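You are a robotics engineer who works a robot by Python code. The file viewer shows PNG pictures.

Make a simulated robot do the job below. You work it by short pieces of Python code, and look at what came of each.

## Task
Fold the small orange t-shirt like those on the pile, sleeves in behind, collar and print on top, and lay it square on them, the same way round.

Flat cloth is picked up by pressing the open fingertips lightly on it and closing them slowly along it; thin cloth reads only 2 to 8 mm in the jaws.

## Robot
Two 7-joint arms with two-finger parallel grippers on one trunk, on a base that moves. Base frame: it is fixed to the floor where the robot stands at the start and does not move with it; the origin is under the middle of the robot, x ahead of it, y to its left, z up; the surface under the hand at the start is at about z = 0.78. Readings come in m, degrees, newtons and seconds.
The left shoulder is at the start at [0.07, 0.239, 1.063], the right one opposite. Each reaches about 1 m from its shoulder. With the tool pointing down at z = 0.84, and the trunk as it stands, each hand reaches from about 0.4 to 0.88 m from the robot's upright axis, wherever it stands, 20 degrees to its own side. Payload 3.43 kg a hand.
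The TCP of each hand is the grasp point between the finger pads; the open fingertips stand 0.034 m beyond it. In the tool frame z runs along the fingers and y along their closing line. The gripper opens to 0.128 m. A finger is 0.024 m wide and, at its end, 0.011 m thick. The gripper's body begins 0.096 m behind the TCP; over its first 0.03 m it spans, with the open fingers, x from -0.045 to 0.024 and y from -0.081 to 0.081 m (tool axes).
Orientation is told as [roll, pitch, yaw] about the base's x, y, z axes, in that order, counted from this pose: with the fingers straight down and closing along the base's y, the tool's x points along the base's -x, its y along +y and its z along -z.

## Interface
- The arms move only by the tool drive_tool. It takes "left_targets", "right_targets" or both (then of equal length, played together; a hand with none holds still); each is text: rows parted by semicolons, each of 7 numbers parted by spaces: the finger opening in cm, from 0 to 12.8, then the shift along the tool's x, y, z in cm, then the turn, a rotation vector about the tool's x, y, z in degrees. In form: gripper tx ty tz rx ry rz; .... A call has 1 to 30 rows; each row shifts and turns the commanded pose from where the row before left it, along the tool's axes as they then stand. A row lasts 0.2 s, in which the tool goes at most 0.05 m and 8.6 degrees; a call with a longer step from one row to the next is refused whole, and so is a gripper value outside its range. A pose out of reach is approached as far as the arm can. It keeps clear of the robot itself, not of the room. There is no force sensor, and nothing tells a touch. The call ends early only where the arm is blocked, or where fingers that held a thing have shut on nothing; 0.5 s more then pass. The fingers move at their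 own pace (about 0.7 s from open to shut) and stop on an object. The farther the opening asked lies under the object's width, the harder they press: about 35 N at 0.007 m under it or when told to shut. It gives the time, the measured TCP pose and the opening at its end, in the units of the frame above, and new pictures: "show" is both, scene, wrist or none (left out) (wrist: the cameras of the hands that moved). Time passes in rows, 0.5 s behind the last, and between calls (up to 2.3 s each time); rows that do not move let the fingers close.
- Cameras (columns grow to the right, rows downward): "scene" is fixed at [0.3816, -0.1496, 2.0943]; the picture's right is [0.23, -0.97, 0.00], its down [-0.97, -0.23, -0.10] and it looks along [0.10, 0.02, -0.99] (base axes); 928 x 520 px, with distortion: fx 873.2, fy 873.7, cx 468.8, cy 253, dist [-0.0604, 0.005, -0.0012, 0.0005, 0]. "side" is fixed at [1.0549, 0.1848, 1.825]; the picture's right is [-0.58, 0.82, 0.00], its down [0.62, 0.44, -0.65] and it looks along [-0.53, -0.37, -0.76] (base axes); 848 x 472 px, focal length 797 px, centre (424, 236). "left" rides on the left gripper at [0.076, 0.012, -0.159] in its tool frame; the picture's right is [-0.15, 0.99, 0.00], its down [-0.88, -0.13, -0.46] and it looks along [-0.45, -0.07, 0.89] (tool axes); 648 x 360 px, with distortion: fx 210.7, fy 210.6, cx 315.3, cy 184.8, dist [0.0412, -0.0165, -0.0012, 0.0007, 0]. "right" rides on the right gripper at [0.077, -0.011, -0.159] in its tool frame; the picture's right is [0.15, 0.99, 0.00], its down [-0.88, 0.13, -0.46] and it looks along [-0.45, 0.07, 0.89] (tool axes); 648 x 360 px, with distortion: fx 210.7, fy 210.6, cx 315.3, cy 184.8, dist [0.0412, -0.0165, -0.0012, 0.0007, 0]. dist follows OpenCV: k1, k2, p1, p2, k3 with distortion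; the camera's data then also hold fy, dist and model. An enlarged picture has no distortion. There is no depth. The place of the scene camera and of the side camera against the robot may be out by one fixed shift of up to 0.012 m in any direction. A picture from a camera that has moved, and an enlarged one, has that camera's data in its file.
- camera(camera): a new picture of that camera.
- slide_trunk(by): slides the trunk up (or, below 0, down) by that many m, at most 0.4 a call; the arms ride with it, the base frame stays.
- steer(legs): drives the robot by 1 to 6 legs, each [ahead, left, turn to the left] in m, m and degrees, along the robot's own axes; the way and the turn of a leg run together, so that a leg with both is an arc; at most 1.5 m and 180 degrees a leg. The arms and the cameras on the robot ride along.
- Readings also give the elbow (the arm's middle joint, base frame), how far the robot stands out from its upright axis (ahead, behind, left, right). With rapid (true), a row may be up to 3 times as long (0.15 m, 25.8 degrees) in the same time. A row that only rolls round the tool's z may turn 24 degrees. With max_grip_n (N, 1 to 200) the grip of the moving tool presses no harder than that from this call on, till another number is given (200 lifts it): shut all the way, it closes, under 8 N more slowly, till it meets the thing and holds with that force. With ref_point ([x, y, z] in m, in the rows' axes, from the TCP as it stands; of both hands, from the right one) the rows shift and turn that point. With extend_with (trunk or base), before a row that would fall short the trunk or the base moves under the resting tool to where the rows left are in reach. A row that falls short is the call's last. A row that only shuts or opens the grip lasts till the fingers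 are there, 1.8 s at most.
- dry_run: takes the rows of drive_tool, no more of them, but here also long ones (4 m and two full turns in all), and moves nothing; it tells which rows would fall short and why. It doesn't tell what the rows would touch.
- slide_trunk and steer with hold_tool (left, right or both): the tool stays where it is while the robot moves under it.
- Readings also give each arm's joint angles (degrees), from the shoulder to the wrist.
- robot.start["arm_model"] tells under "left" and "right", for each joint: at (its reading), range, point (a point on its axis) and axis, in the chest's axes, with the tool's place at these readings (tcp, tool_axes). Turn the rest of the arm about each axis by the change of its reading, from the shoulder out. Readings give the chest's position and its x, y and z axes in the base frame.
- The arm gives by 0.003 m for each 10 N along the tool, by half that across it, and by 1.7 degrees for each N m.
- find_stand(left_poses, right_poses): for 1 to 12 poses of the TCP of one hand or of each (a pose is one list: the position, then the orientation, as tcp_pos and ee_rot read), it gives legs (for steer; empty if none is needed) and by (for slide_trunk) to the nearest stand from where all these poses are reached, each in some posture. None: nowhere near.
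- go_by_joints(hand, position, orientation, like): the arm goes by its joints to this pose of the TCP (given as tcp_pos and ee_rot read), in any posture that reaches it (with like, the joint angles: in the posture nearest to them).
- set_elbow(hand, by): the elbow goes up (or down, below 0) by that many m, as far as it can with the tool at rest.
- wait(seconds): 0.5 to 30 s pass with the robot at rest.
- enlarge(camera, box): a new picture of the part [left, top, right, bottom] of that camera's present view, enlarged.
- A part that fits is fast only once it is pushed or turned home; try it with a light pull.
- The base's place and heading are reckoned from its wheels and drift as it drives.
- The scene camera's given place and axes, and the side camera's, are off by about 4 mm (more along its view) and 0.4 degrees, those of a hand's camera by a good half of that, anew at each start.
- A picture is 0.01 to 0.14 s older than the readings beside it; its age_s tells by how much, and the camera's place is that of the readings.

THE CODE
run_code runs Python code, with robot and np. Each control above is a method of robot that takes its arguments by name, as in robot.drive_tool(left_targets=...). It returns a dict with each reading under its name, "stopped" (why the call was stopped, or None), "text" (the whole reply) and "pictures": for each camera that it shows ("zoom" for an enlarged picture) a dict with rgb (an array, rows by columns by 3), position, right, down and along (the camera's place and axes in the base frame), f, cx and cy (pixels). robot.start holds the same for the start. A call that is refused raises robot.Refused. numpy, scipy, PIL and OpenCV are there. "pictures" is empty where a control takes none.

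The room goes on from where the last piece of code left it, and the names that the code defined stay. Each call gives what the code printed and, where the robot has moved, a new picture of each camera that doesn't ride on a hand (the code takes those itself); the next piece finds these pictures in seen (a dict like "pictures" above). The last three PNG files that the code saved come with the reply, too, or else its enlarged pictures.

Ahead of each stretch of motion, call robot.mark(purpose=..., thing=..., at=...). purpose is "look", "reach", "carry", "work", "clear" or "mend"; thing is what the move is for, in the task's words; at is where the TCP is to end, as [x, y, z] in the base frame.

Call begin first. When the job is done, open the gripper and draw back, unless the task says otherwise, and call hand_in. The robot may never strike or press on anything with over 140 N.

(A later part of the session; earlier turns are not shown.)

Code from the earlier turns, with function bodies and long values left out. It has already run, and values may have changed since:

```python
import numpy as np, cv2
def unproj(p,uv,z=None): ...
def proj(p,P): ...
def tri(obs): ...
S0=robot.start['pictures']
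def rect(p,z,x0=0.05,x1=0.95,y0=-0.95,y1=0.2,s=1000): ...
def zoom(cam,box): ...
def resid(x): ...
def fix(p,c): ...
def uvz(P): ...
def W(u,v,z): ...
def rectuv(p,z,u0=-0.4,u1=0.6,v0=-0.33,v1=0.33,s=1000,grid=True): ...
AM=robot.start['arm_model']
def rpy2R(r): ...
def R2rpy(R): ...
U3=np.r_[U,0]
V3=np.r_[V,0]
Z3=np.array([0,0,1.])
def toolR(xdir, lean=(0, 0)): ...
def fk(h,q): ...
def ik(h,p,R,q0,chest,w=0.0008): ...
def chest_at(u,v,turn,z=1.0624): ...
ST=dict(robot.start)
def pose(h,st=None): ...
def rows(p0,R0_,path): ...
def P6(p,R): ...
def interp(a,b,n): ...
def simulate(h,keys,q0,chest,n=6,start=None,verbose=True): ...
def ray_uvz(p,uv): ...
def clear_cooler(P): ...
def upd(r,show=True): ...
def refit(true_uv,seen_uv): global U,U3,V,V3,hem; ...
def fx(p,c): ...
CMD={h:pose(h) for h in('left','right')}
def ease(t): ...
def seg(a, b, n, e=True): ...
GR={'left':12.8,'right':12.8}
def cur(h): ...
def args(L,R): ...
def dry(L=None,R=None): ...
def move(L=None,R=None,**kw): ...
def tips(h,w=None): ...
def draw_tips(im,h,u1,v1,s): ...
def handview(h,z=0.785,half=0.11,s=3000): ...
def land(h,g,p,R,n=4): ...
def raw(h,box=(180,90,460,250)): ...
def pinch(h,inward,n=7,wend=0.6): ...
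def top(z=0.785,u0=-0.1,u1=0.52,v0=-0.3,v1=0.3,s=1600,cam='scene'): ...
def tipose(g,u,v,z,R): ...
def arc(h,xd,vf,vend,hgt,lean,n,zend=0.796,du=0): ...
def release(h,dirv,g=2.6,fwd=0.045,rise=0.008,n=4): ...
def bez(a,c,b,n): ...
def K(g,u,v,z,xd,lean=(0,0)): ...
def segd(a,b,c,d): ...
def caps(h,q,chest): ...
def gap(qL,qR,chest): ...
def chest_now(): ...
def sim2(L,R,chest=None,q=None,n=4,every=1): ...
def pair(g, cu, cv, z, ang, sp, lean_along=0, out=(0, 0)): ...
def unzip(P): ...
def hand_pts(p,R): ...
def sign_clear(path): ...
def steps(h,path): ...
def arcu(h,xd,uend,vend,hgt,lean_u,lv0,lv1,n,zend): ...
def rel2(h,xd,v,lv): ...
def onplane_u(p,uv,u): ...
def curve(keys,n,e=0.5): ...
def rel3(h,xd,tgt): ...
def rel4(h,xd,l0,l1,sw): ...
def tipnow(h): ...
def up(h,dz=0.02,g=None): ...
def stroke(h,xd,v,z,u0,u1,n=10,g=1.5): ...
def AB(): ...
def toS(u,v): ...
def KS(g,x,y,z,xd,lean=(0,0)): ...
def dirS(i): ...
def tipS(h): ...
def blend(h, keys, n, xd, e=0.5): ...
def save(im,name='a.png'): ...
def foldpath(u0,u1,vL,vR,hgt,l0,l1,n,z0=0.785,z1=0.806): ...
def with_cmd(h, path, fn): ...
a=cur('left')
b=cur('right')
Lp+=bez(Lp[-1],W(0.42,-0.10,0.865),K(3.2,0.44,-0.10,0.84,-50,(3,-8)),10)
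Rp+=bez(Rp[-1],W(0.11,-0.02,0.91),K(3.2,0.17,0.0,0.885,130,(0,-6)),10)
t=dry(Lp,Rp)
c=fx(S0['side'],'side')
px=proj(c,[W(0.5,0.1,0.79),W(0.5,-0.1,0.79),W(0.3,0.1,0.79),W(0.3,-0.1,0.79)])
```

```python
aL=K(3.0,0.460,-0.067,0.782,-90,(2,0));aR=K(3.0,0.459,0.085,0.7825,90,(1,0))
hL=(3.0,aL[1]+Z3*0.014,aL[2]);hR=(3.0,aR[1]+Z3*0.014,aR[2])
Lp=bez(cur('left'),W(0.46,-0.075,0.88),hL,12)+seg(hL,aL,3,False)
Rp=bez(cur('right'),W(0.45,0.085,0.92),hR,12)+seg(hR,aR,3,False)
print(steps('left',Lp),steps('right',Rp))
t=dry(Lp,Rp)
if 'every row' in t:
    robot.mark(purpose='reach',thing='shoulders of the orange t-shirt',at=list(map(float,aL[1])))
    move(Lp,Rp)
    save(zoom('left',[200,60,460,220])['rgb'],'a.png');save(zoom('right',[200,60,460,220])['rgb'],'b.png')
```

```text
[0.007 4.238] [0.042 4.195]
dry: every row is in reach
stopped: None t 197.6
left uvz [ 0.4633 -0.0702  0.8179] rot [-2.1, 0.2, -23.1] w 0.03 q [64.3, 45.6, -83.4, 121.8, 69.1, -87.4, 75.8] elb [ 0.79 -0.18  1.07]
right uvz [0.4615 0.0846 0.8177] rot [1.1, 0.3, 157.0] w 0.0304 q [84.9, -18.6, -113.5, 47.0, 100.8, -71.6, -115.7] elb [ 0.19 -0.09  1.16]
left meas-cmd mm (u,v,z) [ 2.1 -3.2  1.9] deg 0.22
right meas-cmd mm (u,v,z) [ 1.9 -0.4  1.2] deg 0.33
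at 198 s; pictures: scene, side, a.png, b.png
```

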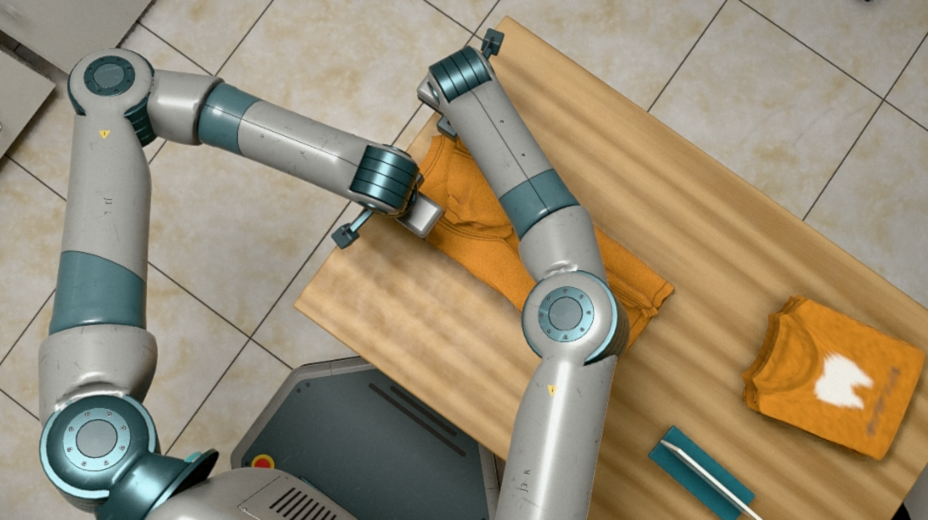

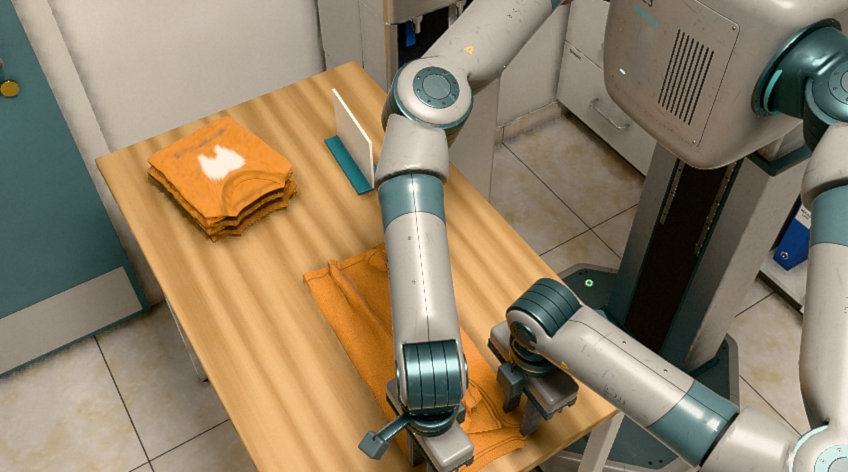

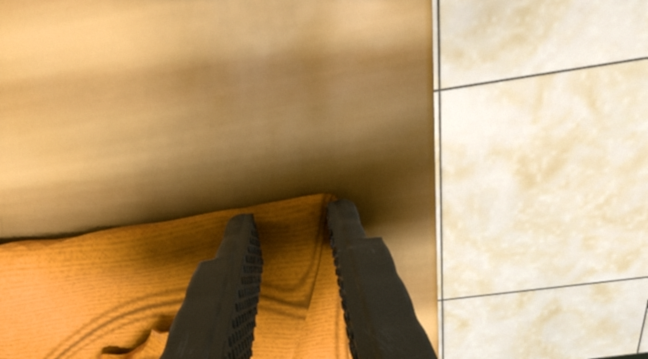

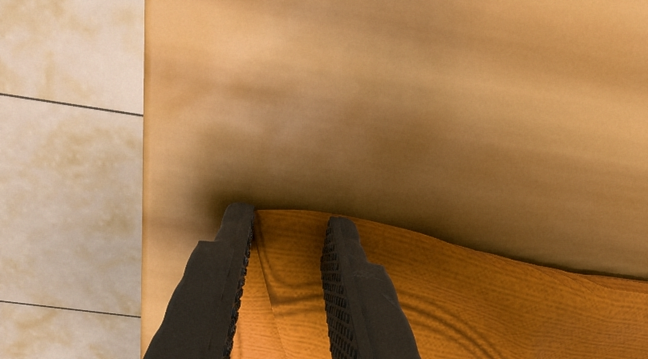

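```python
Lp=pinch('left',-U3,6);Rp=pinch('right',-U3,6)
move(Lp,Rp)
save(zoom('left',[200,60,460,220])['rgb'],'a.png');save(zoom('right',[200,60,460,220])['rgb'],'b.png')
save(top(0.79,0.0,0.56,-0.2,0.2,1700),'c.png')
```

```text
stopped: None t 199.6
left uvz [ 0.4516 -0.0696  0.8181] rot [-1.9, -0.3, -23.2] w 0.0034 q [64.4, 44.0, -83.4, 121.9, 68.4, -88.1, 77.3] elb [ 0.78 -0.18  1.07]
right uvz [0.45   0.0841 0.8179] rot [1.2, -0.1, 157.2] w 0.0034 q [86.3, -17.0, -115.2, 49.9, 102.7, -70.3, -115.3] elb [ 0.18 -0.08  1.17]
left meas-cmd mm (u,v,z) [ 2.4 -2.6  2.1] deg 0.33
right meas-cmd mm (u,v,z) [ 2.5 -0.9  1.4] deg 0.37
at 200 s; pictures: scene, side, a.png, b.png, c.png
```

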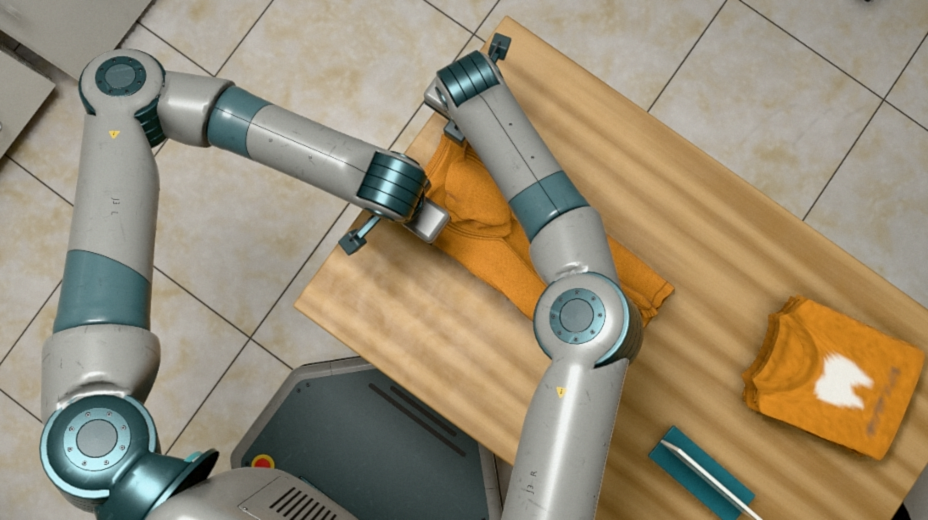

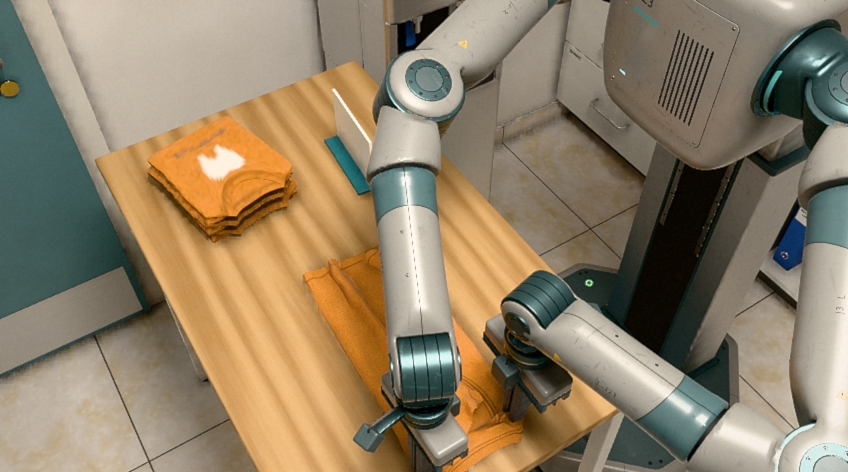

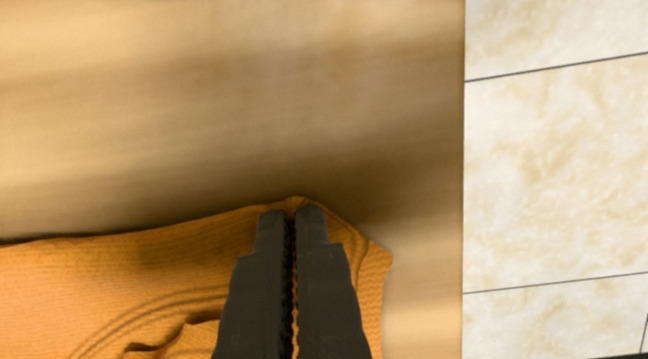

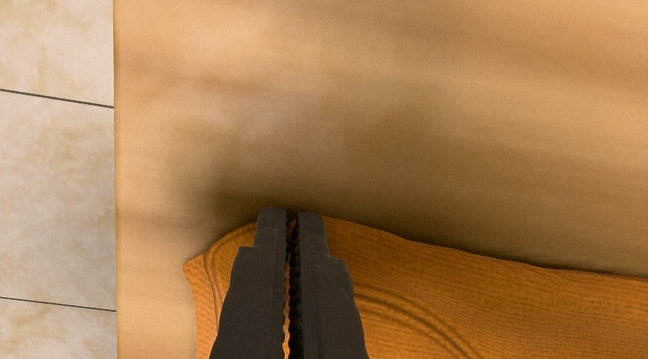

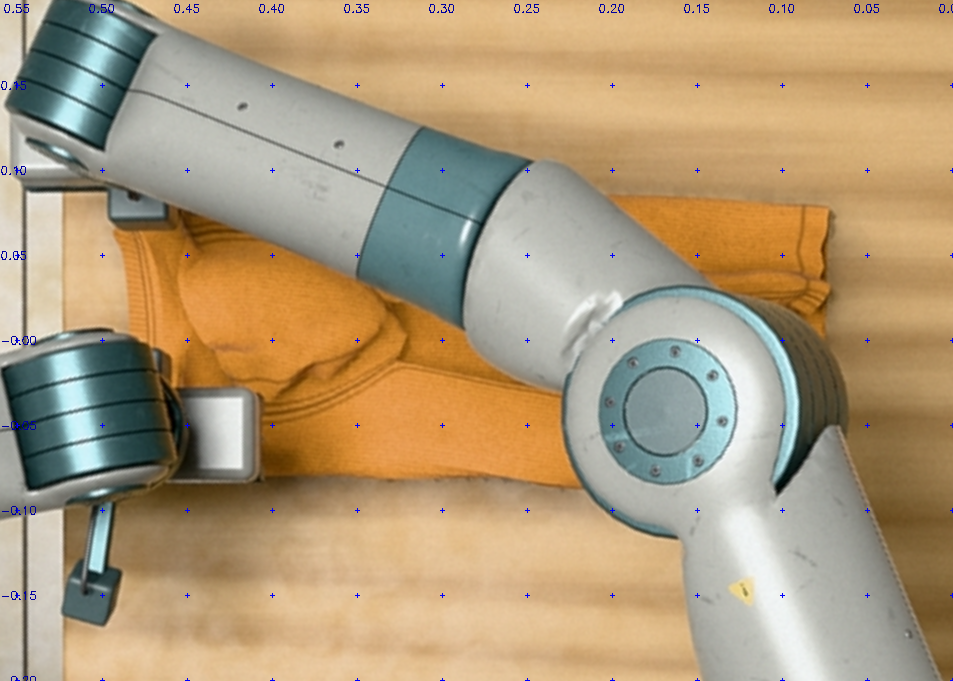

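```python
def fold2(h,xd,uend,vend,hgt,l0,l1,n,zend):
    g,p,R=cur(h);u0,v0,z0=uvz(p+R[:,2]*0.034);out=[]
    for t in np.linspace(0,1,n+1)[1:]:
        s=0.55*t+0.45*ease(t);th=np.pi*s;c=(1-np.cos(th))/2*0.55+0.45*s
        out.append(K(0,u0+(uend-u0)*c,v0+(vend-v0)*s,z0+(zend-z0)*min(1,s*3)+hgt*np.sin(th),xd,(l0+(l1-l0)*ease(s),0)))
    return out
Lp=fold2('left',-90,0.132,-0.080,0.095,2,-16,15,0.818);Rp=fold2('right',90,0.132,0.073,0.095,1,-16,15,0.819)
print(steps('left',Lp),steps('right',Rp),sign_clear(Lp),sign_clear(Rp))
t=dry(Lp,Rp)
if 'every row' in t and sign_clear(Lp)>0.015:
    robot.mark(purpose='work',thing='collar half of the orange t-shirt, folded over the hem half',at=list(map(float,Lp[-1][1])))
    move(Lp,Rp)
    save(top(0.80,-0.05,0.4,-0.18,0.18,2000),'a.png');save(top(0.80,-0.05,0.4,-0.18,0.18,2000,cam='side'),'b.png')
    save(np.vstack([zoom('left',[140,40,500,240])['rgb'],zoom('right',[140,40,500,240])['rgb']]),'c.png')
```

```text
[0.035 2.198] [0.035 2.076] 0.061 0.177
dry: every row is in reach
stopped: None t 203.9
left uvz [ 0.1237 -0.0825  0.851 ] rot [15.7, 0.1, -23.3] w 0.0034 q [81.0, -10.5, -99.8, 85.9, 83.7, -96.9, 98.1] elb [ 0.39 -0.07  1.14]
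right uvz [0.1231 0.0725 0.8511] rot [-15.7, 0.0, 156.9] w 0.0034 q [91.9, 34.8, -112.7, 95.6, 98.6, -55.0, -124.3] elb [-0.19 -0.12  1.21]
left meas-cmd mm (u,v,z) [ 1.1 -2.5  0.3] deg 0.38
right meas-cmd mm (u,v,z) [ 0.5 -0.5 -0.6] deg 0.30
at 204 s; pictures: scene, side, a.png, b.png, c.png
```

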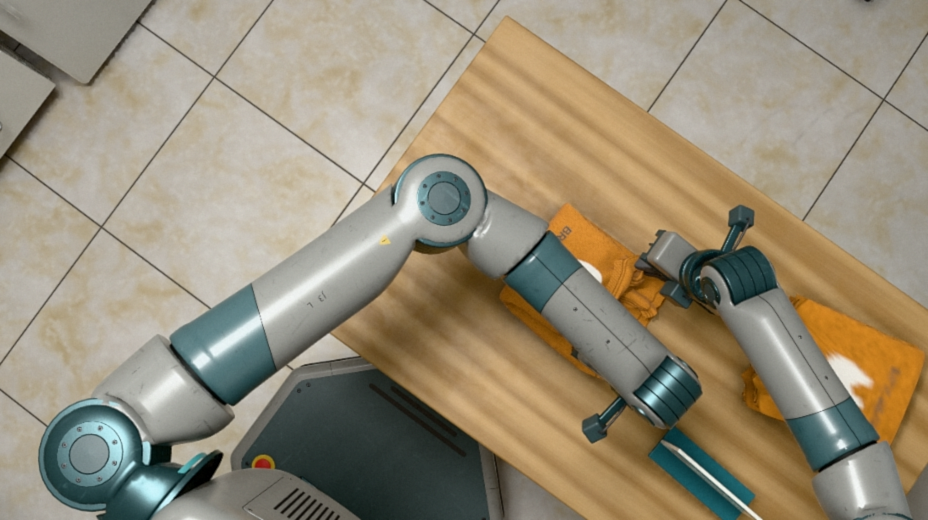

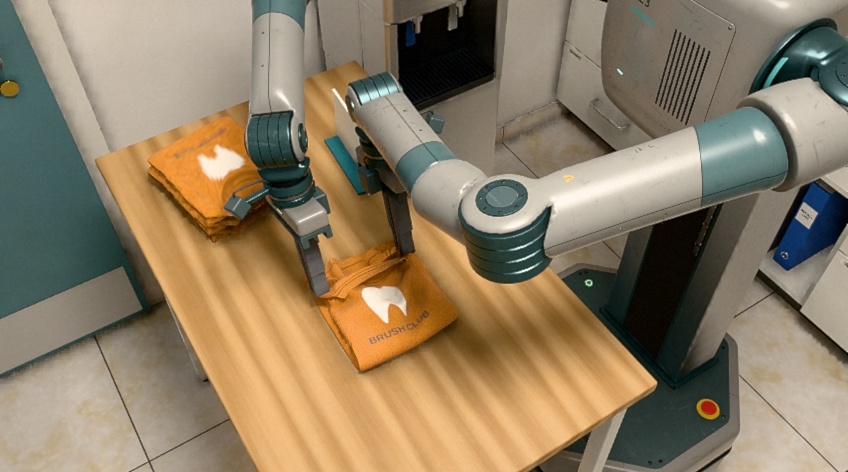

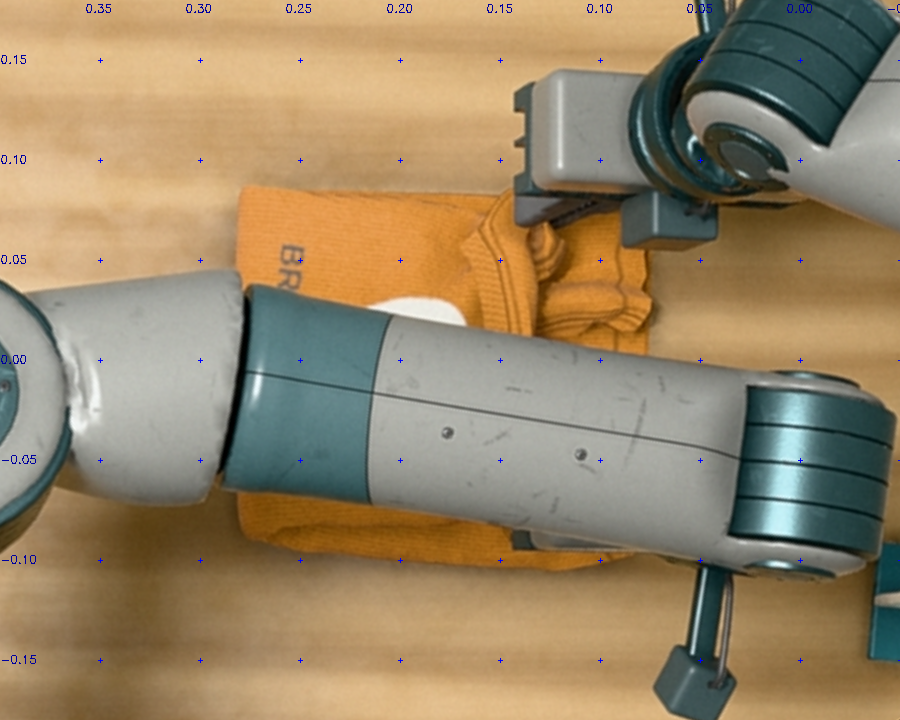

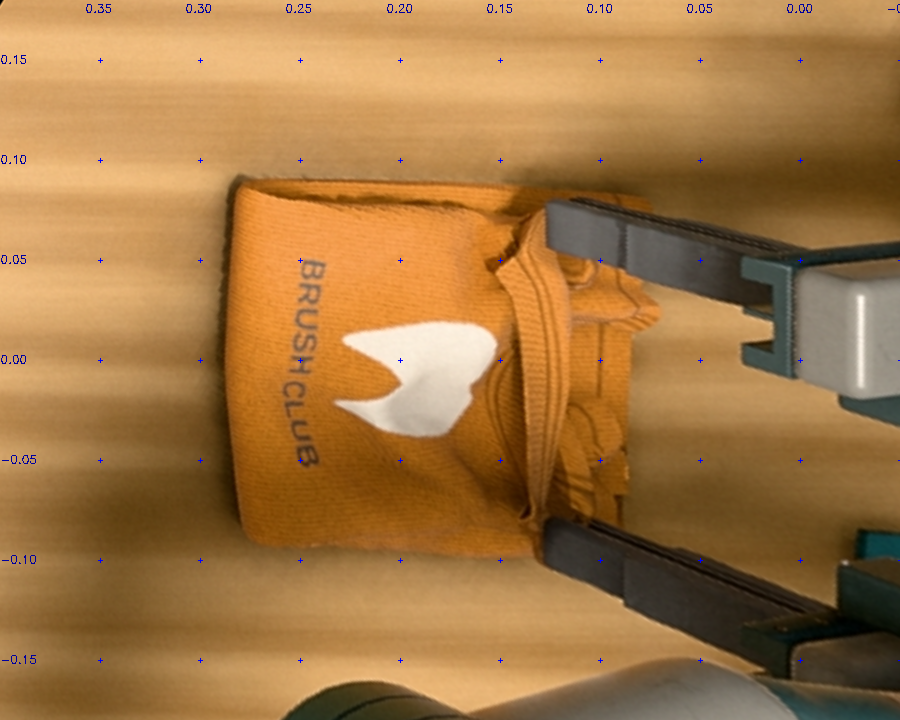

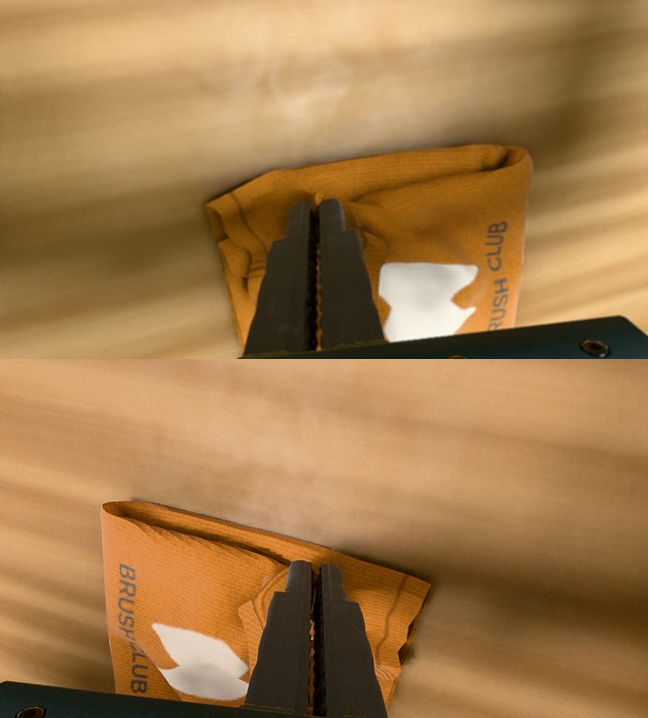

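```python
save(zoom('side',[295,225,475,375])['rgb'],'a.png')
save(zoom('scene',[590,230,700,340])['rgb'],'b.png')
save(zoom('side',[135,105,315,255])['rgb'],'c.png')
```

```text
at 204 s; pictures: a.png, b.png, c.png
```

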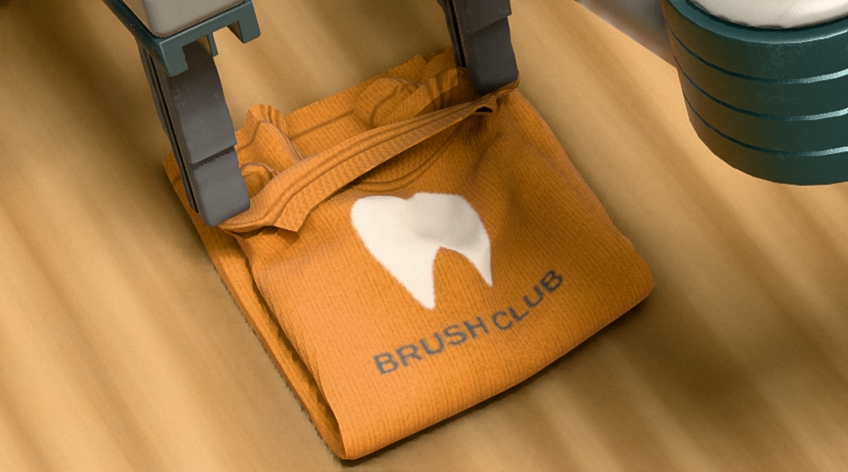

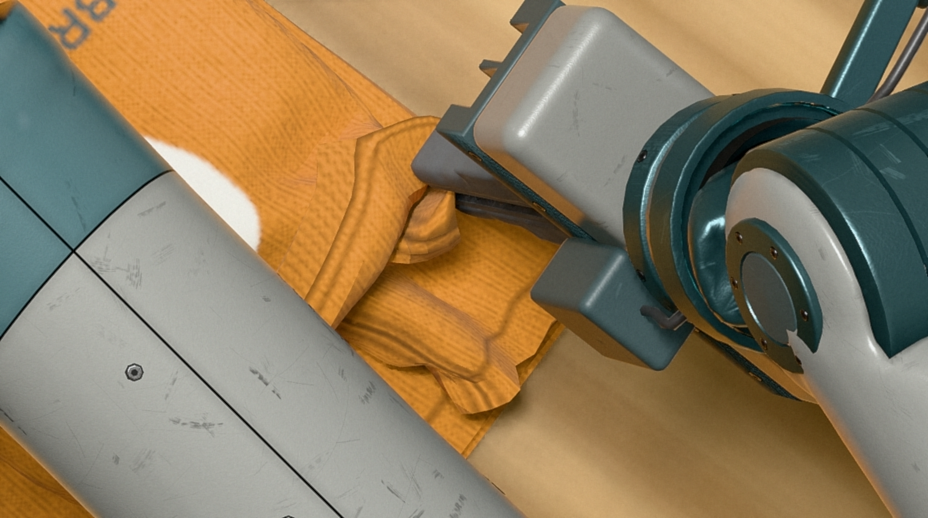

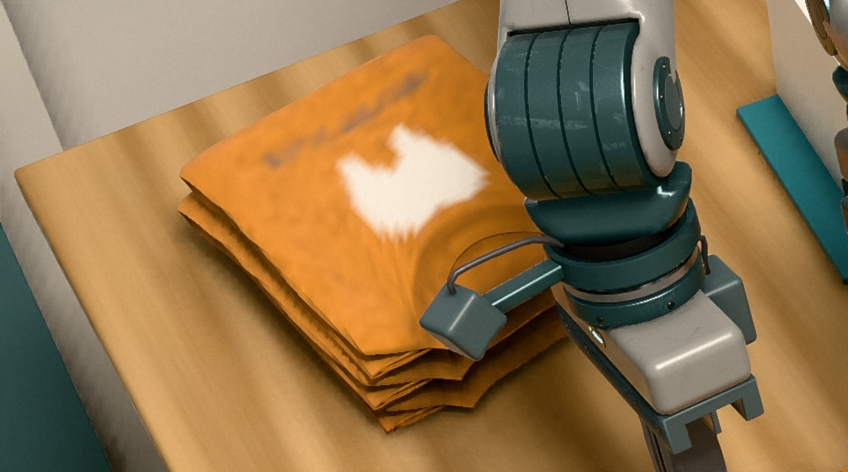

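```python
def setdown(xd,v,sg):
    P=[K(0,0.124,v,0.813,xd,(-18,0)),K(0,0.118,v,0.806,xd,(-18,0)),K(0,0.116,v,0.801,xd,(-16,0))]
    for g,u,dv,z,l in ((1.4,0.111,0,0.802,-12),(2.4,0.106,0,0.802,-7),(3.0,0.100,0.001,0.801,-2),(3.0,0.089,0.003,0.800,1),(3.0,0.077,0.005,0.7995,2),(3.0,0.065,0.007,0.7995,2),(3.0,0.054,0.008,0.801,2),(3.0,0.046,0.008,0.809,2),(3.0,0.044,0.007,0.825,2)):
        P.append(K(g,u,v-sg*dv,z,xd,(l,0)))
    return P
Lp=setdown(-90,-0.080,-1);Rp=setdown(90,0.073,1)
Lp+=bez(Lp[-1],W(0.05,-0.08,0.89),K(3.0,0.075,-0.095,0.855,-90,(3,0)),4)
Rp+=bez(Rp[-1],W(0.045,0.07,0.89),K(3.0,0.045,0.085,0.855,90,(0,0)),4)
print(steps('left',Lp),steps('right',Rp),sign_clear(Lp),sign_clear(Rp))
t=dry(Lp,Rp)
if 'every row' in t and sign_clear(Lp)>0.012:
    robot.mark(purpose='clear',thing='shoulders of the orange t-shirt',at=list(map(float,Lp[-1][1])))
    move(Lp,Rp)
    save(top(0.80,-0.05,0.4,-0.18,0.18,2000),'a.png');save(zoom('side',[295,225,475,375])['rgb'],'b.png')
    save(np.vstack([zoom('left',[140,40,560,290])['rgb'],zoom('right',[80,40,500,290])['rgb']]),'c.png')
```

```text
[0.016 5.   ] [0.016 5.   ] 0.041 0.156
dry: every row is in reach
stopped: None t 207.5
left uvz [ 0.0777 -0.0973  0.8891] rot [-2.8, 0.1, -23.1] w 0.0296 q [80.6, -6.1, -92.6, 95.2, 79.7, -86.5, 102.0] elb [ 0.43 -0.06  1.14]
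right uvz [0.0458 0.085  0.8884] rot [0.2, -0.2, 157.0] w 0.0296 q [100.1, 34.4, -118.6, 94.7, 96.8, -67.0, -123.7] elb [-0.19 -0.12  1.26]
left meas-cmd mm (u,v,z) [ 0.9 -2.3  0.1] deg 0.22
right meas-cmd mm (u,v,z) [ 0.8 -0.  -0.6] deg 0.30
at 208 s; pictures: scene, side, a.png, b.png, c.png
```

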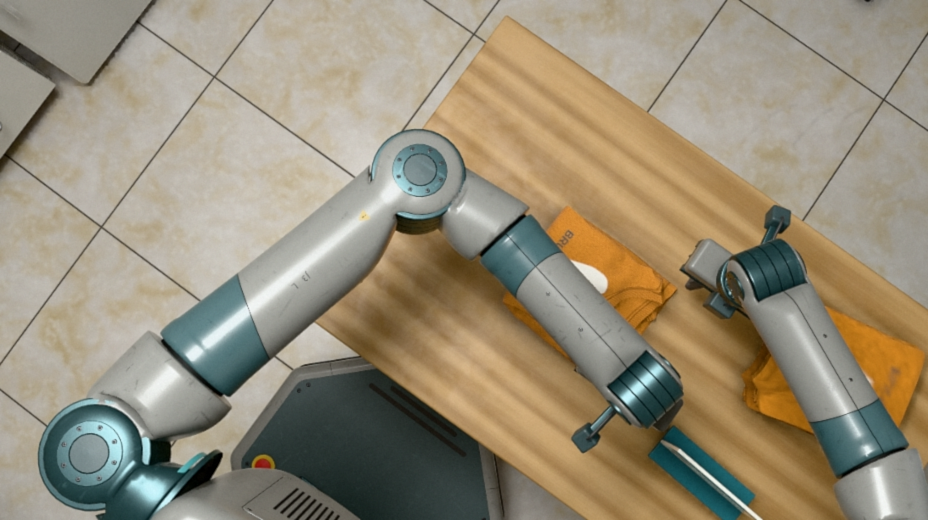

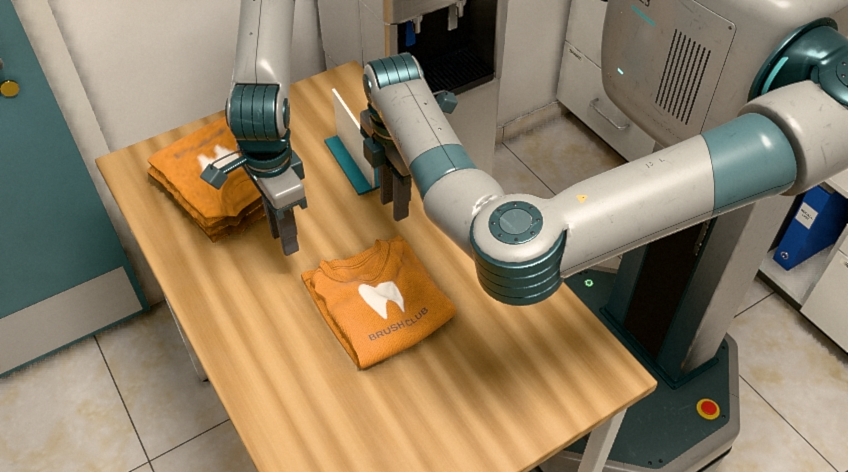

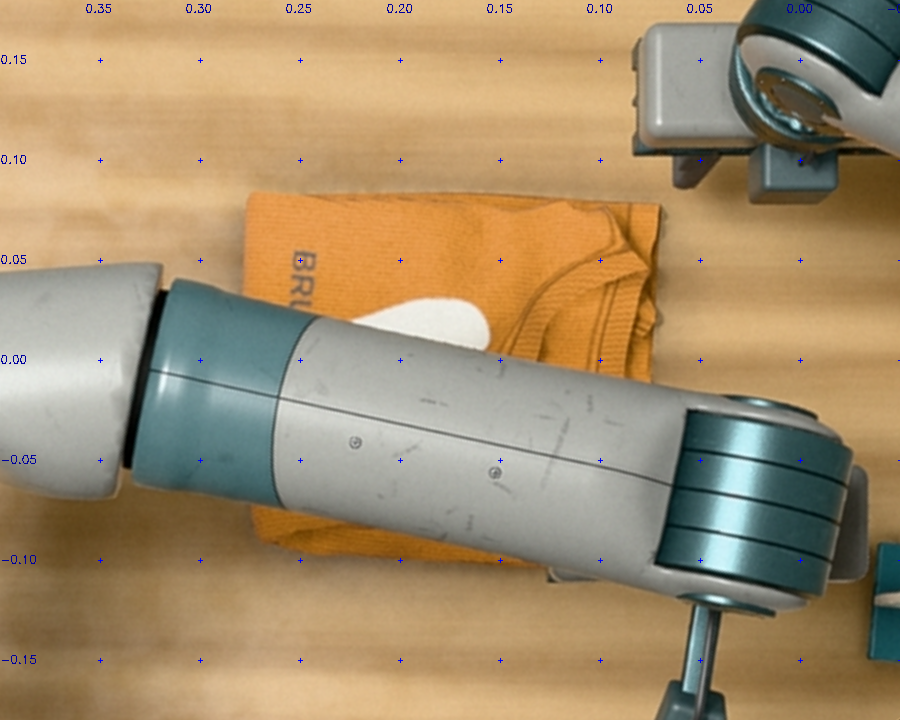

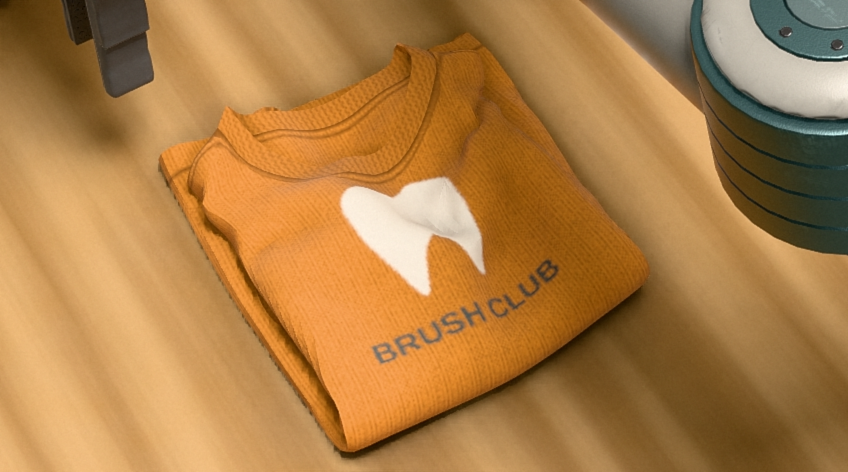

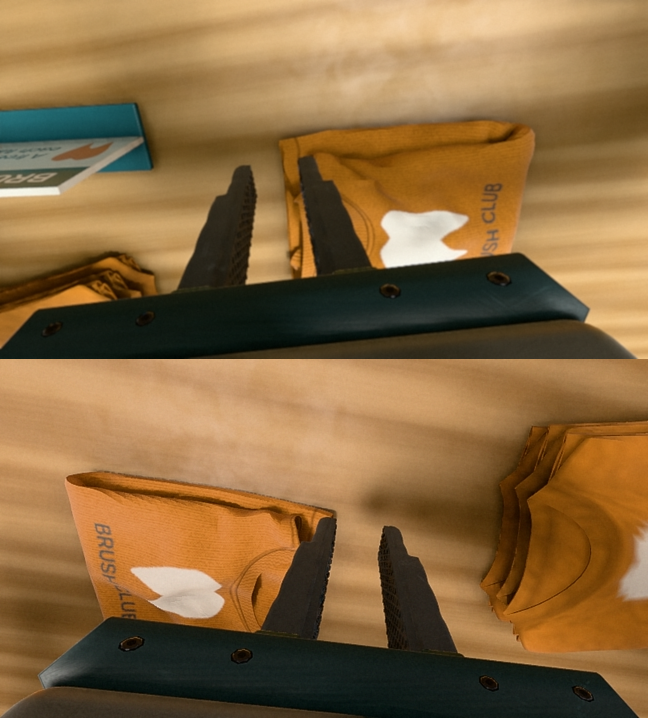

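```python
zs=fx(zoom('side',[295,225,475,375]),'side');zl=zoom('left',[290,100,510,240]);zr=zoom('right',[100,100,320,240]);zc=fx(zoom('scene',[520,195,700,345]),'scene')
save(zl['rgb'],'a.png');save(zr['rgb'],'b.png');save(zc['rgb'],'c.png')
```

```text
at 208 s; pictures: a.png, b.png, c.png
```

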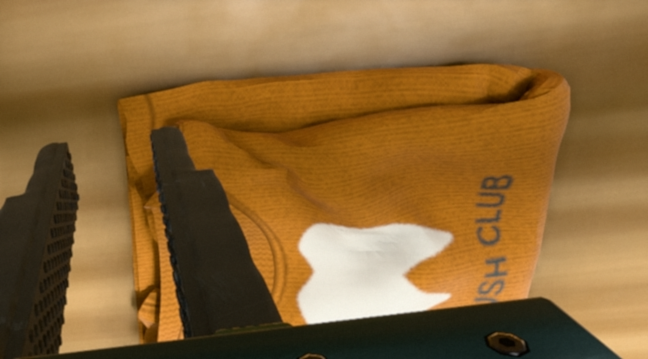

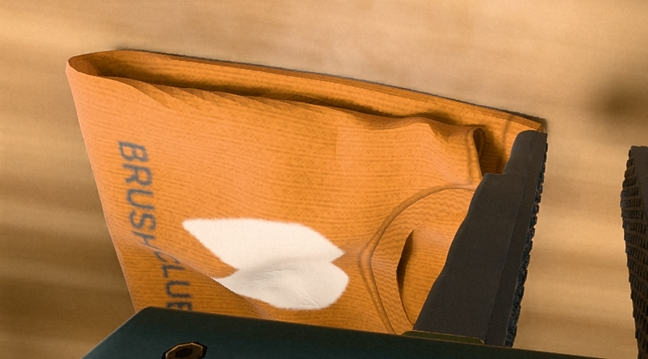

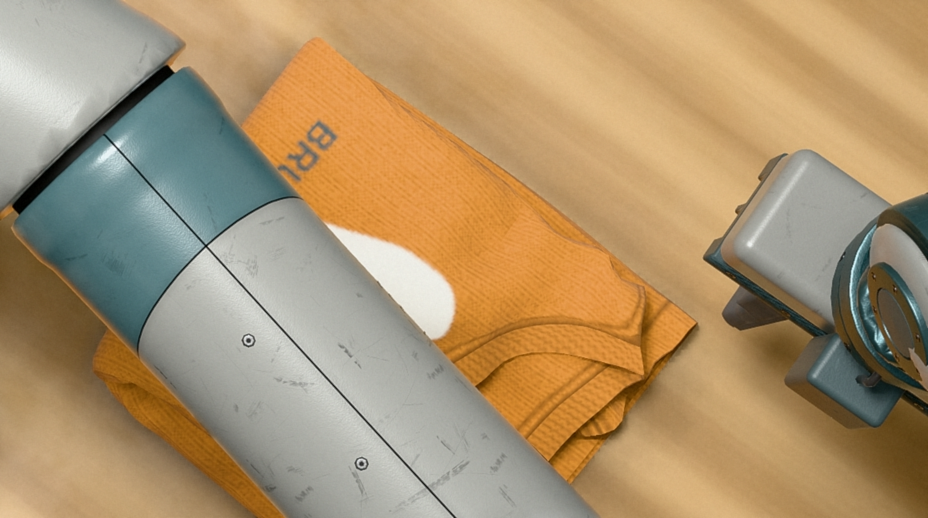

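```python
def T(name,obs):
    X,res=tri(obs);print(name,uvz(X).round(4),res);return uvz(X)
T('tooth root far',[(zs,(423,296)),(zr,(183,222))])
T('tooth root near',[(zs,(484,276)),(zl,(454,237))])
T('tooth notch',[(zs,(433,236)),(zl,(404,274)),(zr,(238,270))])
T('tooth top notch',[(zs,(393,197)),(zl,(314,274)),(zr,(333,262))])
T('B far',[(zs,(382,354)),(zr,(133,152)),(zc,(323,134))])
T('B near',[(zs,(548,269)),(zl,(497,182))])
T('far hem corner',[(zs,(160,156)),(zr,(543,124)),(zc,(697,324))])
T('near hem corner',[(zs,(468,33)),(zl,(118,100))])
T('far collar tip',[(zs,(226,107)),(zc,(644,376))])
T('far fold corner',[(zs,(346,448)),(zr,(68,62)),(zc,(317,37))])
T('near fold corner',[(zs,(650,268)),(zl,(566,82)),(zc,(94,365))])
T('far shoulder',[(zs,(192,178)),(zr,(474,132)),(zc,(642,287))])
```

```text
tooth root far [0.2317 0.0154 0.8188] [0.0009, 0.0009]
tooth root near [ 0.2316 -0.0191  0.8074] [0.0007, 0.0007]
tooth notch [ 0.206  -0.0072  0.8202] [0.002, 0.0023, 0.0025]
tooth top notch [ 0.1663 -0.0053  0.808 ] [0.0005, 0.0011, 0.0012]
B far [0.2482 0.0479 0.8167] [0.0011, 0.001, 0.0006]
B near [ 0.2459 -0.0474  0.8089] [0.0009, 0.0009]
far hem corner [0.0682 0.0786 0.7924] [0.0003, 0.0004, 0.0004]
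near hem corner [ 0.0762 -0.103   0.7838] [0.0, 0.0]
far collar tip [0.078  0.0422 0.8191] [0.0001, 0.0001]
far fold corner [0.2756 0.083  0.8044] [0.003, 0.0027, 0.0018]
near fold corner [ 0.2696 -0.0902  0.8052] [0.0006, 0.0005, 0.001]
far shoulder [0.099  0.0748 0.806 ] [0.0008, 0.0002, 0.001]
at 208 s; pictures: none, as the robot has not moved
```

```python
print(ST['stands out'],ST['chest position'],ST['trunk travel left (down, up)'])
AX=np.array([np.cos(np.radians(-12)),np.sin(np.radians(-12))]);PC=np.array([-0.187,0.098])
def towposes(ang):
    sgn=1 if ang>0 else -1   # lean_along is toward ang+90
    out=[]
    for t,z,l in((0.19,0.79,10),(0.15,0.865,10),(0.03,0.865,10),(-0.08,0.85,8)):
        c=PC+AX*t;out.append(pair(0,c[0],c[1],z,ang,0.125,sgn*l))
    return [o[0] for o in out],[o[1] for o in out]
def test(u,v,turn,z,ang):
    ch=chest_at(u,v,turn,z);L,R=towposes(ang)
    q={'left':np.array([80,10,-92,95,80,-86,100 if ang<0 else -60.]),'right':np.array([92,20,-115,95,97,-67,-120 if ang<0 else 40.])}
    err=0;g=9;co=9;mg=999;Q=[]
    for a,b in zip(L,R):
        E={}
        for h,k in(('left',a),('right',b)):
            q[h],e,E[h]=ik(h,k[1],k[2],q[h],ch);err=max(err,e);rg=np.array(AM[h]['range']);mg=min(mg,(q[h]-rg[:,0]).min(),(rg[:,1]-q[h]).min())
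        g=min(g,gap(q['left'],q['right'],ch)[0]);co=min(co,clear_cooler(E['right']))
    return err,g,co,mg
import itertools,time
t0=time.time();res=[]
for ang in(78,-102):
    for u,v,turn in itertools.product((0.05,0.12),(-0.55,-0.47),(-10,-20,-30,-40)):
        e=test(u,v,turn,1.25,ang);res.append((ang,u,v,turn,e));print(ang,u,v,turn,np.round(e,3))
print(time.time()-t0)
```

```text
[0.74, 0.3, 0.3, 0.54] [0.0236, -0.0099, 1.2075] [-0.688, 0.252]
78 0.05 -0.55 -10 [ 7.344e+00  3.000e-03 -2.000e-02  3.000e+00]
78 0.05 -0.55 -20 [ 3.478e+00  2.000e-03 -3.200e-02  5.005e+00]
78 0.05 -0.55 -30 [ 9.200e-02  5.000e-03 -2.900e-02  8.015e+00]
78 0.05 -0.55 -40 [ 0.471  0.021 -0.035  3.   ]
78 0.05 -0.47 -10 [3.648 0.014 0.006 3.   ]
78 0.05 -0.47 -20 [ 0.     0.02  -0.011  9.792]
78 0.05 -0.47 -30 [ 1.0000e-03  2.1000e-02 -2.4000e-02  1.8853e+01]
78 0.05 -0.47 -40 [ 2.000e-03  2.100e-02 -2.300e-02  8.076e+00]
78 0.12 -0.55 -10 [1.1677e+01 6.0000e-03 1.0000e-02 3.0000e+00]
78 0.12 -0.55 -20 [7.32e+00 1.00e-03 5.00e-03 3.00e+00]
78 0.12 -0.55 -30 [3.913e+00 4.000e-03 1.100e-02 7.899e+00]
78 0.12 -0.55 -40 [5.310e-01 9.000e-03 4.000e-03 7.917e+00]
78 0.12 -0.47 -10 [8.423 0.018 0.027 3.   ]
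78 0.12 -0.47 -20 [3.476 0.013 0.015 3.   ]
78 0.12 -0.47 -30 [1.0000e-03 1.8000e-02 6.0000e-03 1.0786e+01]
78 0.12 -0.47 -40 [1.0000e-03 2.1000e-02 1.1000e-02 1.5826e+01]
-102 0.05 -0.55 -10 [ 3.881 -0.053  0.016  3.   ]
-102 0.05 -0.55 -20 [ 3.76  -0.078  0.014  3.   ]
-102 0.05 -0.55 -30 [ 6.585 -0.08   0.013  3.   ]
-102 0.05 -0.55 -40 [ 9.627 -0.082 -0.028  3.   ]
-102 0.05 -0.47 -10 [ 1.869 -0.03   0.047  3.   ]
-102 0.05 -0.47 -20 [ 0.    -0.062  0.037  5.62 ]
-102 0.05 -0.47 -30 [ 1.717 -0.077  0.017  3.   ]
-102 0.05 -0.47 -40 [ 4.489e+00 -8.100e-02 -4.000e-03  3.000e+00]
-102 0.12 -0.55 -10 [ 8.943 -0.052  0.025  3.   ]
-102 0.12 -0.55 -20 [ 5.729 -0.081  0.02   3.   ]
-102 0.12 -0.55 -30 [ 8.406 -0.081  0.019  3.   ]
-102 0.12 -0.55 -40 [11.28  -0.085  0.023  3.   ]
-102 0.12 -0.47 -10 [ 7.232 -0.035  0.064  3.   ]
-102 0.12 -0.47 -20 [ 1.505 -0.073  0.027  3.   ]
-102 0.12 -0.47 -30 [ 3.899 -0.074  0.024  3.   ]
-102 0.12 -0.47 -40 [ 6.559 -0.081  0.027  3.   ]
17.857072353363037
at 208 s; pictures: none, as the robot has not moved
```

```python
def test2(u,v,turn,z,ang=78,pr=False):
    ch=chest_at(u,v,turn,z);L,R=towposes(ang)
    q={'left':np.array([80,10,-92,95,80,-86,-60.]),'right':np.array([92,20,-115,95,97,-67,40.])}
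    err=0;g=9;co=9;mg=999
    for a,b in zip(L,R):
        E={}
        for h,k in(('left',a),('right',b)):
            q[h],e,E[h]=ik(h,k[1],k[2],q[h],ch);err=max(err,e);rg=np.array(AM[h]['range']);mg=min(mg,(q[h]-rg[:,0]).min(),(rg[:,1]-q[h]).min())
        g=min(g,gap(q['left'],q['right'],ch)[0]);co=min(co,clear_cooler(E['right']))
        if pr: print(q['left'].round(),uvz(E['left'][3]).round(2),q['right'].round(),uvz(E['right'][3]).round(2),gap(q['left'],q['right'],ch))
    return err,g,co,mg
for u,v,turn,z in itertools.product((0.10,0.14,0.18),(-0.44,-0.40),(-30,-40,-50),(1.21,1.30)):
    e=test2(u,v,turn,z)
    if e[0]<0.05: print(u,v,turn,z,'gap %.3f cooler %.3f margin %.0f'%e[1:])
```

```text
0.1 -0.44 -30 1.21 gap 0.021 cooler 0.000 margin 21
0.1 -0.44 -30 1.3 gap 0.021 cooler 0.010 margin 19
0.1 -0.44 -40 1.21 gap 0.021 cooler -0.007 margin 17
0.1 -0.44 -40 1.3 gap 0.021 cooler 0.006 margin 16
0.1 -0.44 -50 1.21 gap 0.021 cooler -0.023 margin 7
0.1 -0.44 -50 1.3 gap 0.021 cooler -0.003 margin 7
0.1 -0.4 -30 1.21 gap 0.021 cooler 0.011 margin 21
0.1 -0.4 -30 1.3 gap 0.021 cooler 0.021 margin 22
0.1 -0.4 -40 1.21 gap 0.021 cooler -0.001 margin 20
0.1 -0.4 -40 1.3 gap 0.021 cooler 0.015 margin 17
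0.1 -0.4 -50 1.21 gap 0.021 cooler -0.012 margin 10
0.1 -0.4 -50 1.3 gap 0.021 cooler 0.015 margin 9
0.14 -0.44 -30 1.21 gap 0.021 cooler 0.013 margin 12
0.14 -0.44 -40 1.21 gap 0.021 cooler 0.005 margin 21
0.14 -0.44 -40 1.3 gap 0.021 cooler 0.026 margin 19
0.14 -0.44 -50 1.21 gap 0.021 cooler -0.014 margin 11
0.14 -0.44 -50 1.3 gap 0.021 cooler 0.015 margin 10
0.14 -0.4 -30 1.21 gap 0.021 cooler 0.021 margin 16
0.14 -0.4 -30 1.3 gap 0.021 cooler 0.032 margin 13
0.14 -0.4 -40 1.21 gap 0.021 cooler 0.007 margin 21
0.14 -0.4 -40 1.3 gap 0.021 cooler 0.027 margin 22
0.14 -0.4 -50 1.21 gap 0.021 cooler -0.008 margin 14
0.14 -0.4 -50 1.3 gap 0.021 cooler 0.023 margin 13
0.18 -0.44 -40 1.21 gap 0.021 cooler 0.003 margin 21
0.18 -0.44 -40 1.3 gap 0.021 cooler 0.046 margin 18
0.18 -0.44 -50 1.21 gap 0.021 cooler -0.013 margin 14
0.18 -0.44 -50 1.3 gap 0.021 cooler 0.030 margin 13
0.18 -0.4 -40 1.21 gap 0.021 cooler 0.010 margin 21
0.18 -0.4 -40 1.3 gap 0.021 cooler 0.044 margin 23
0.18 -0.4 -50 1.21 gap 0.021 cooler -0.007 margin 18
0.18 -0.4 -50 1.3 gap 0.021 cooler 0.041 margin 16
at 208 s; pictures: none, as the robot has not moved
```

```python
tw0=K(11.3,0.173,-0.007,0.7915,182.5)
hv=(11.3,tw0[1]+Z3*0.035,tw0[2])
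Rp=bez(cur('right'),W(0.08,0.03,0.905),hv,14)+seg(hv,tw0,5)
Lp=bez(cur('left'),W(0.30,-0.12,0.93),K(4.4,0.50,-0.06,0.87,15),19)
print(steps('left',Lp),steps('right',Rp),sign_clear(Lp),sign_clear(Rp))
sim2(Lp,Rp,every=3)
t=dry(Lp,Rp)
```

```text
[0.028 6.906] [0.015 8.225] 0.091 0.145
0 L [ 81.  -5. -93.  96.  80. -86.  99.] [ 0.44 -0.06  1.14] R [ 100.   35. -119.   95.   97.  -67. -119.] [-0.19 -0.12  1.26] err 0.0 (np.float64(0.074), 'wrist', 'fore2') cooler 0.16
3 L [ 82.   3. -93. 106.  81. -86.  86.] [ 0.49 -0.05  1.15] R [ 101.   34. -120.  100.   96.  -66.  -96.] [-0.19 -0.12  1.26] err 0.0 (np.float64(0.079), 'box', 'box') cooler 0.17
6 L [ 84.  13. -94. 115.  83. -86.  68.] [ 0.57 -0.05  1.16] R [ 102.   32. -121.  104.   95.  -64.  -66.] [-0.18 -0.11  1.27] err 0.0 (np.float64(0.084), 'box', 'box') cooler 0.18
9 L [ 86.  24. -95. 122.  84. -85.  43.] [ 0.65 -0.07  1.17] R [ 101.   28. -121.  107.   93.  -63.  -35.] [-0.15 -0.1   1.27] err 0.0 (np.float64(0.1), 'box', 'box') cooler 0.19
12 L [ 87.  35. -96. 126.  84. -84.  15.] [ 0.73 -0.11  1.18] R [ 100.   24. -121.  108.   91.  -62.  -11.] [-0.12 -0.08  1.26] err 0.0 (np.float64(0.126), 'box', 'wrist') cooler 0.21
15 L [ 88.  44. -98. 126.  83. -83. -11.] [ 0.78 -0.15  1.19] R [  98.   23. -122.  107.   89.  -61.   -5.] [-0.11 -0.08  1.25] err 0.0 (np.float64(0.172), 'wrist', 'wrist') cooler 0.21
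18 L [ 88.  50. -99. 124.  83. -82. -30.] [ 0.81 -0.18  1.19] R [  96.   22. -123.  106.   87.  -59.   -5.] [-0.11 -0.08  1.23] err 0.0 (np.float64(0.219), 'body', 'wrist') cooler 0.21
dry: every row is in reach
at 208 s; pictures: scene, side
```

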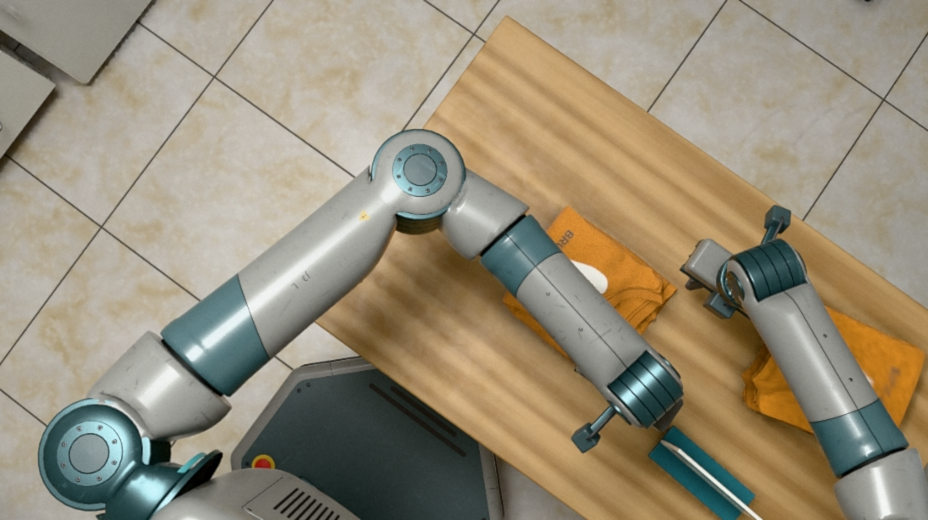

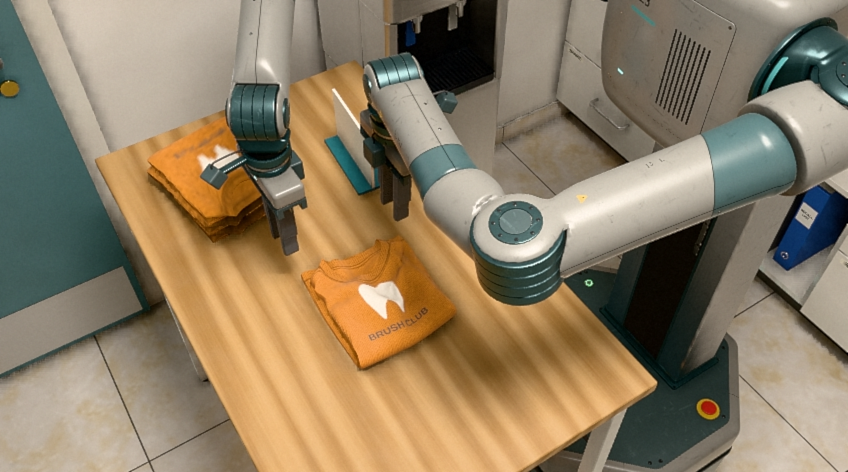

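```python
robot.mark(purpose='reach',thing='folded orange t-shirt, to turn it the same way round as the pile',at=list(map(float,tw0[1])))
move(Lp,Rp)
save(top(0.80,-0.05,0.4,-0.18,0.18,2000),'a.png');save(zoom('side',[295,225,475,375])['rgb'],'b.png')
save(zoom('right',[120,30,520,260])['rgb'],'c.png')
```

```text
stopped: None t 212.6
left uvz [ 0.5015 -0.0636  0.9041] rot [0.3, 0.0, -128.0] w 0.0448 q [87.7, 50.7, -98.4, 125.6, 82.3, -82.4, -28.9] elb [ 0.82 -0.18  1.19]
right uvz [ 0.1753 -0.0072  0.8261] rot [0.0, 0.4, 64.7] w 0.1129 q [96.4, 21.9, -122.2, 106.6, 87.0, -60.1, -4.5] elb [-0.11 -0.08  1.24]
left meas-cmd mm (u,v,z) [ 1.5 -3.6  0.1] deg 0.32
right meas-cmd mm (u,v,z) [ 2.3 -0.2  0.6] deg 0.50
at 213 s; pictures: scene, side, a.png, b.png, c.png
```

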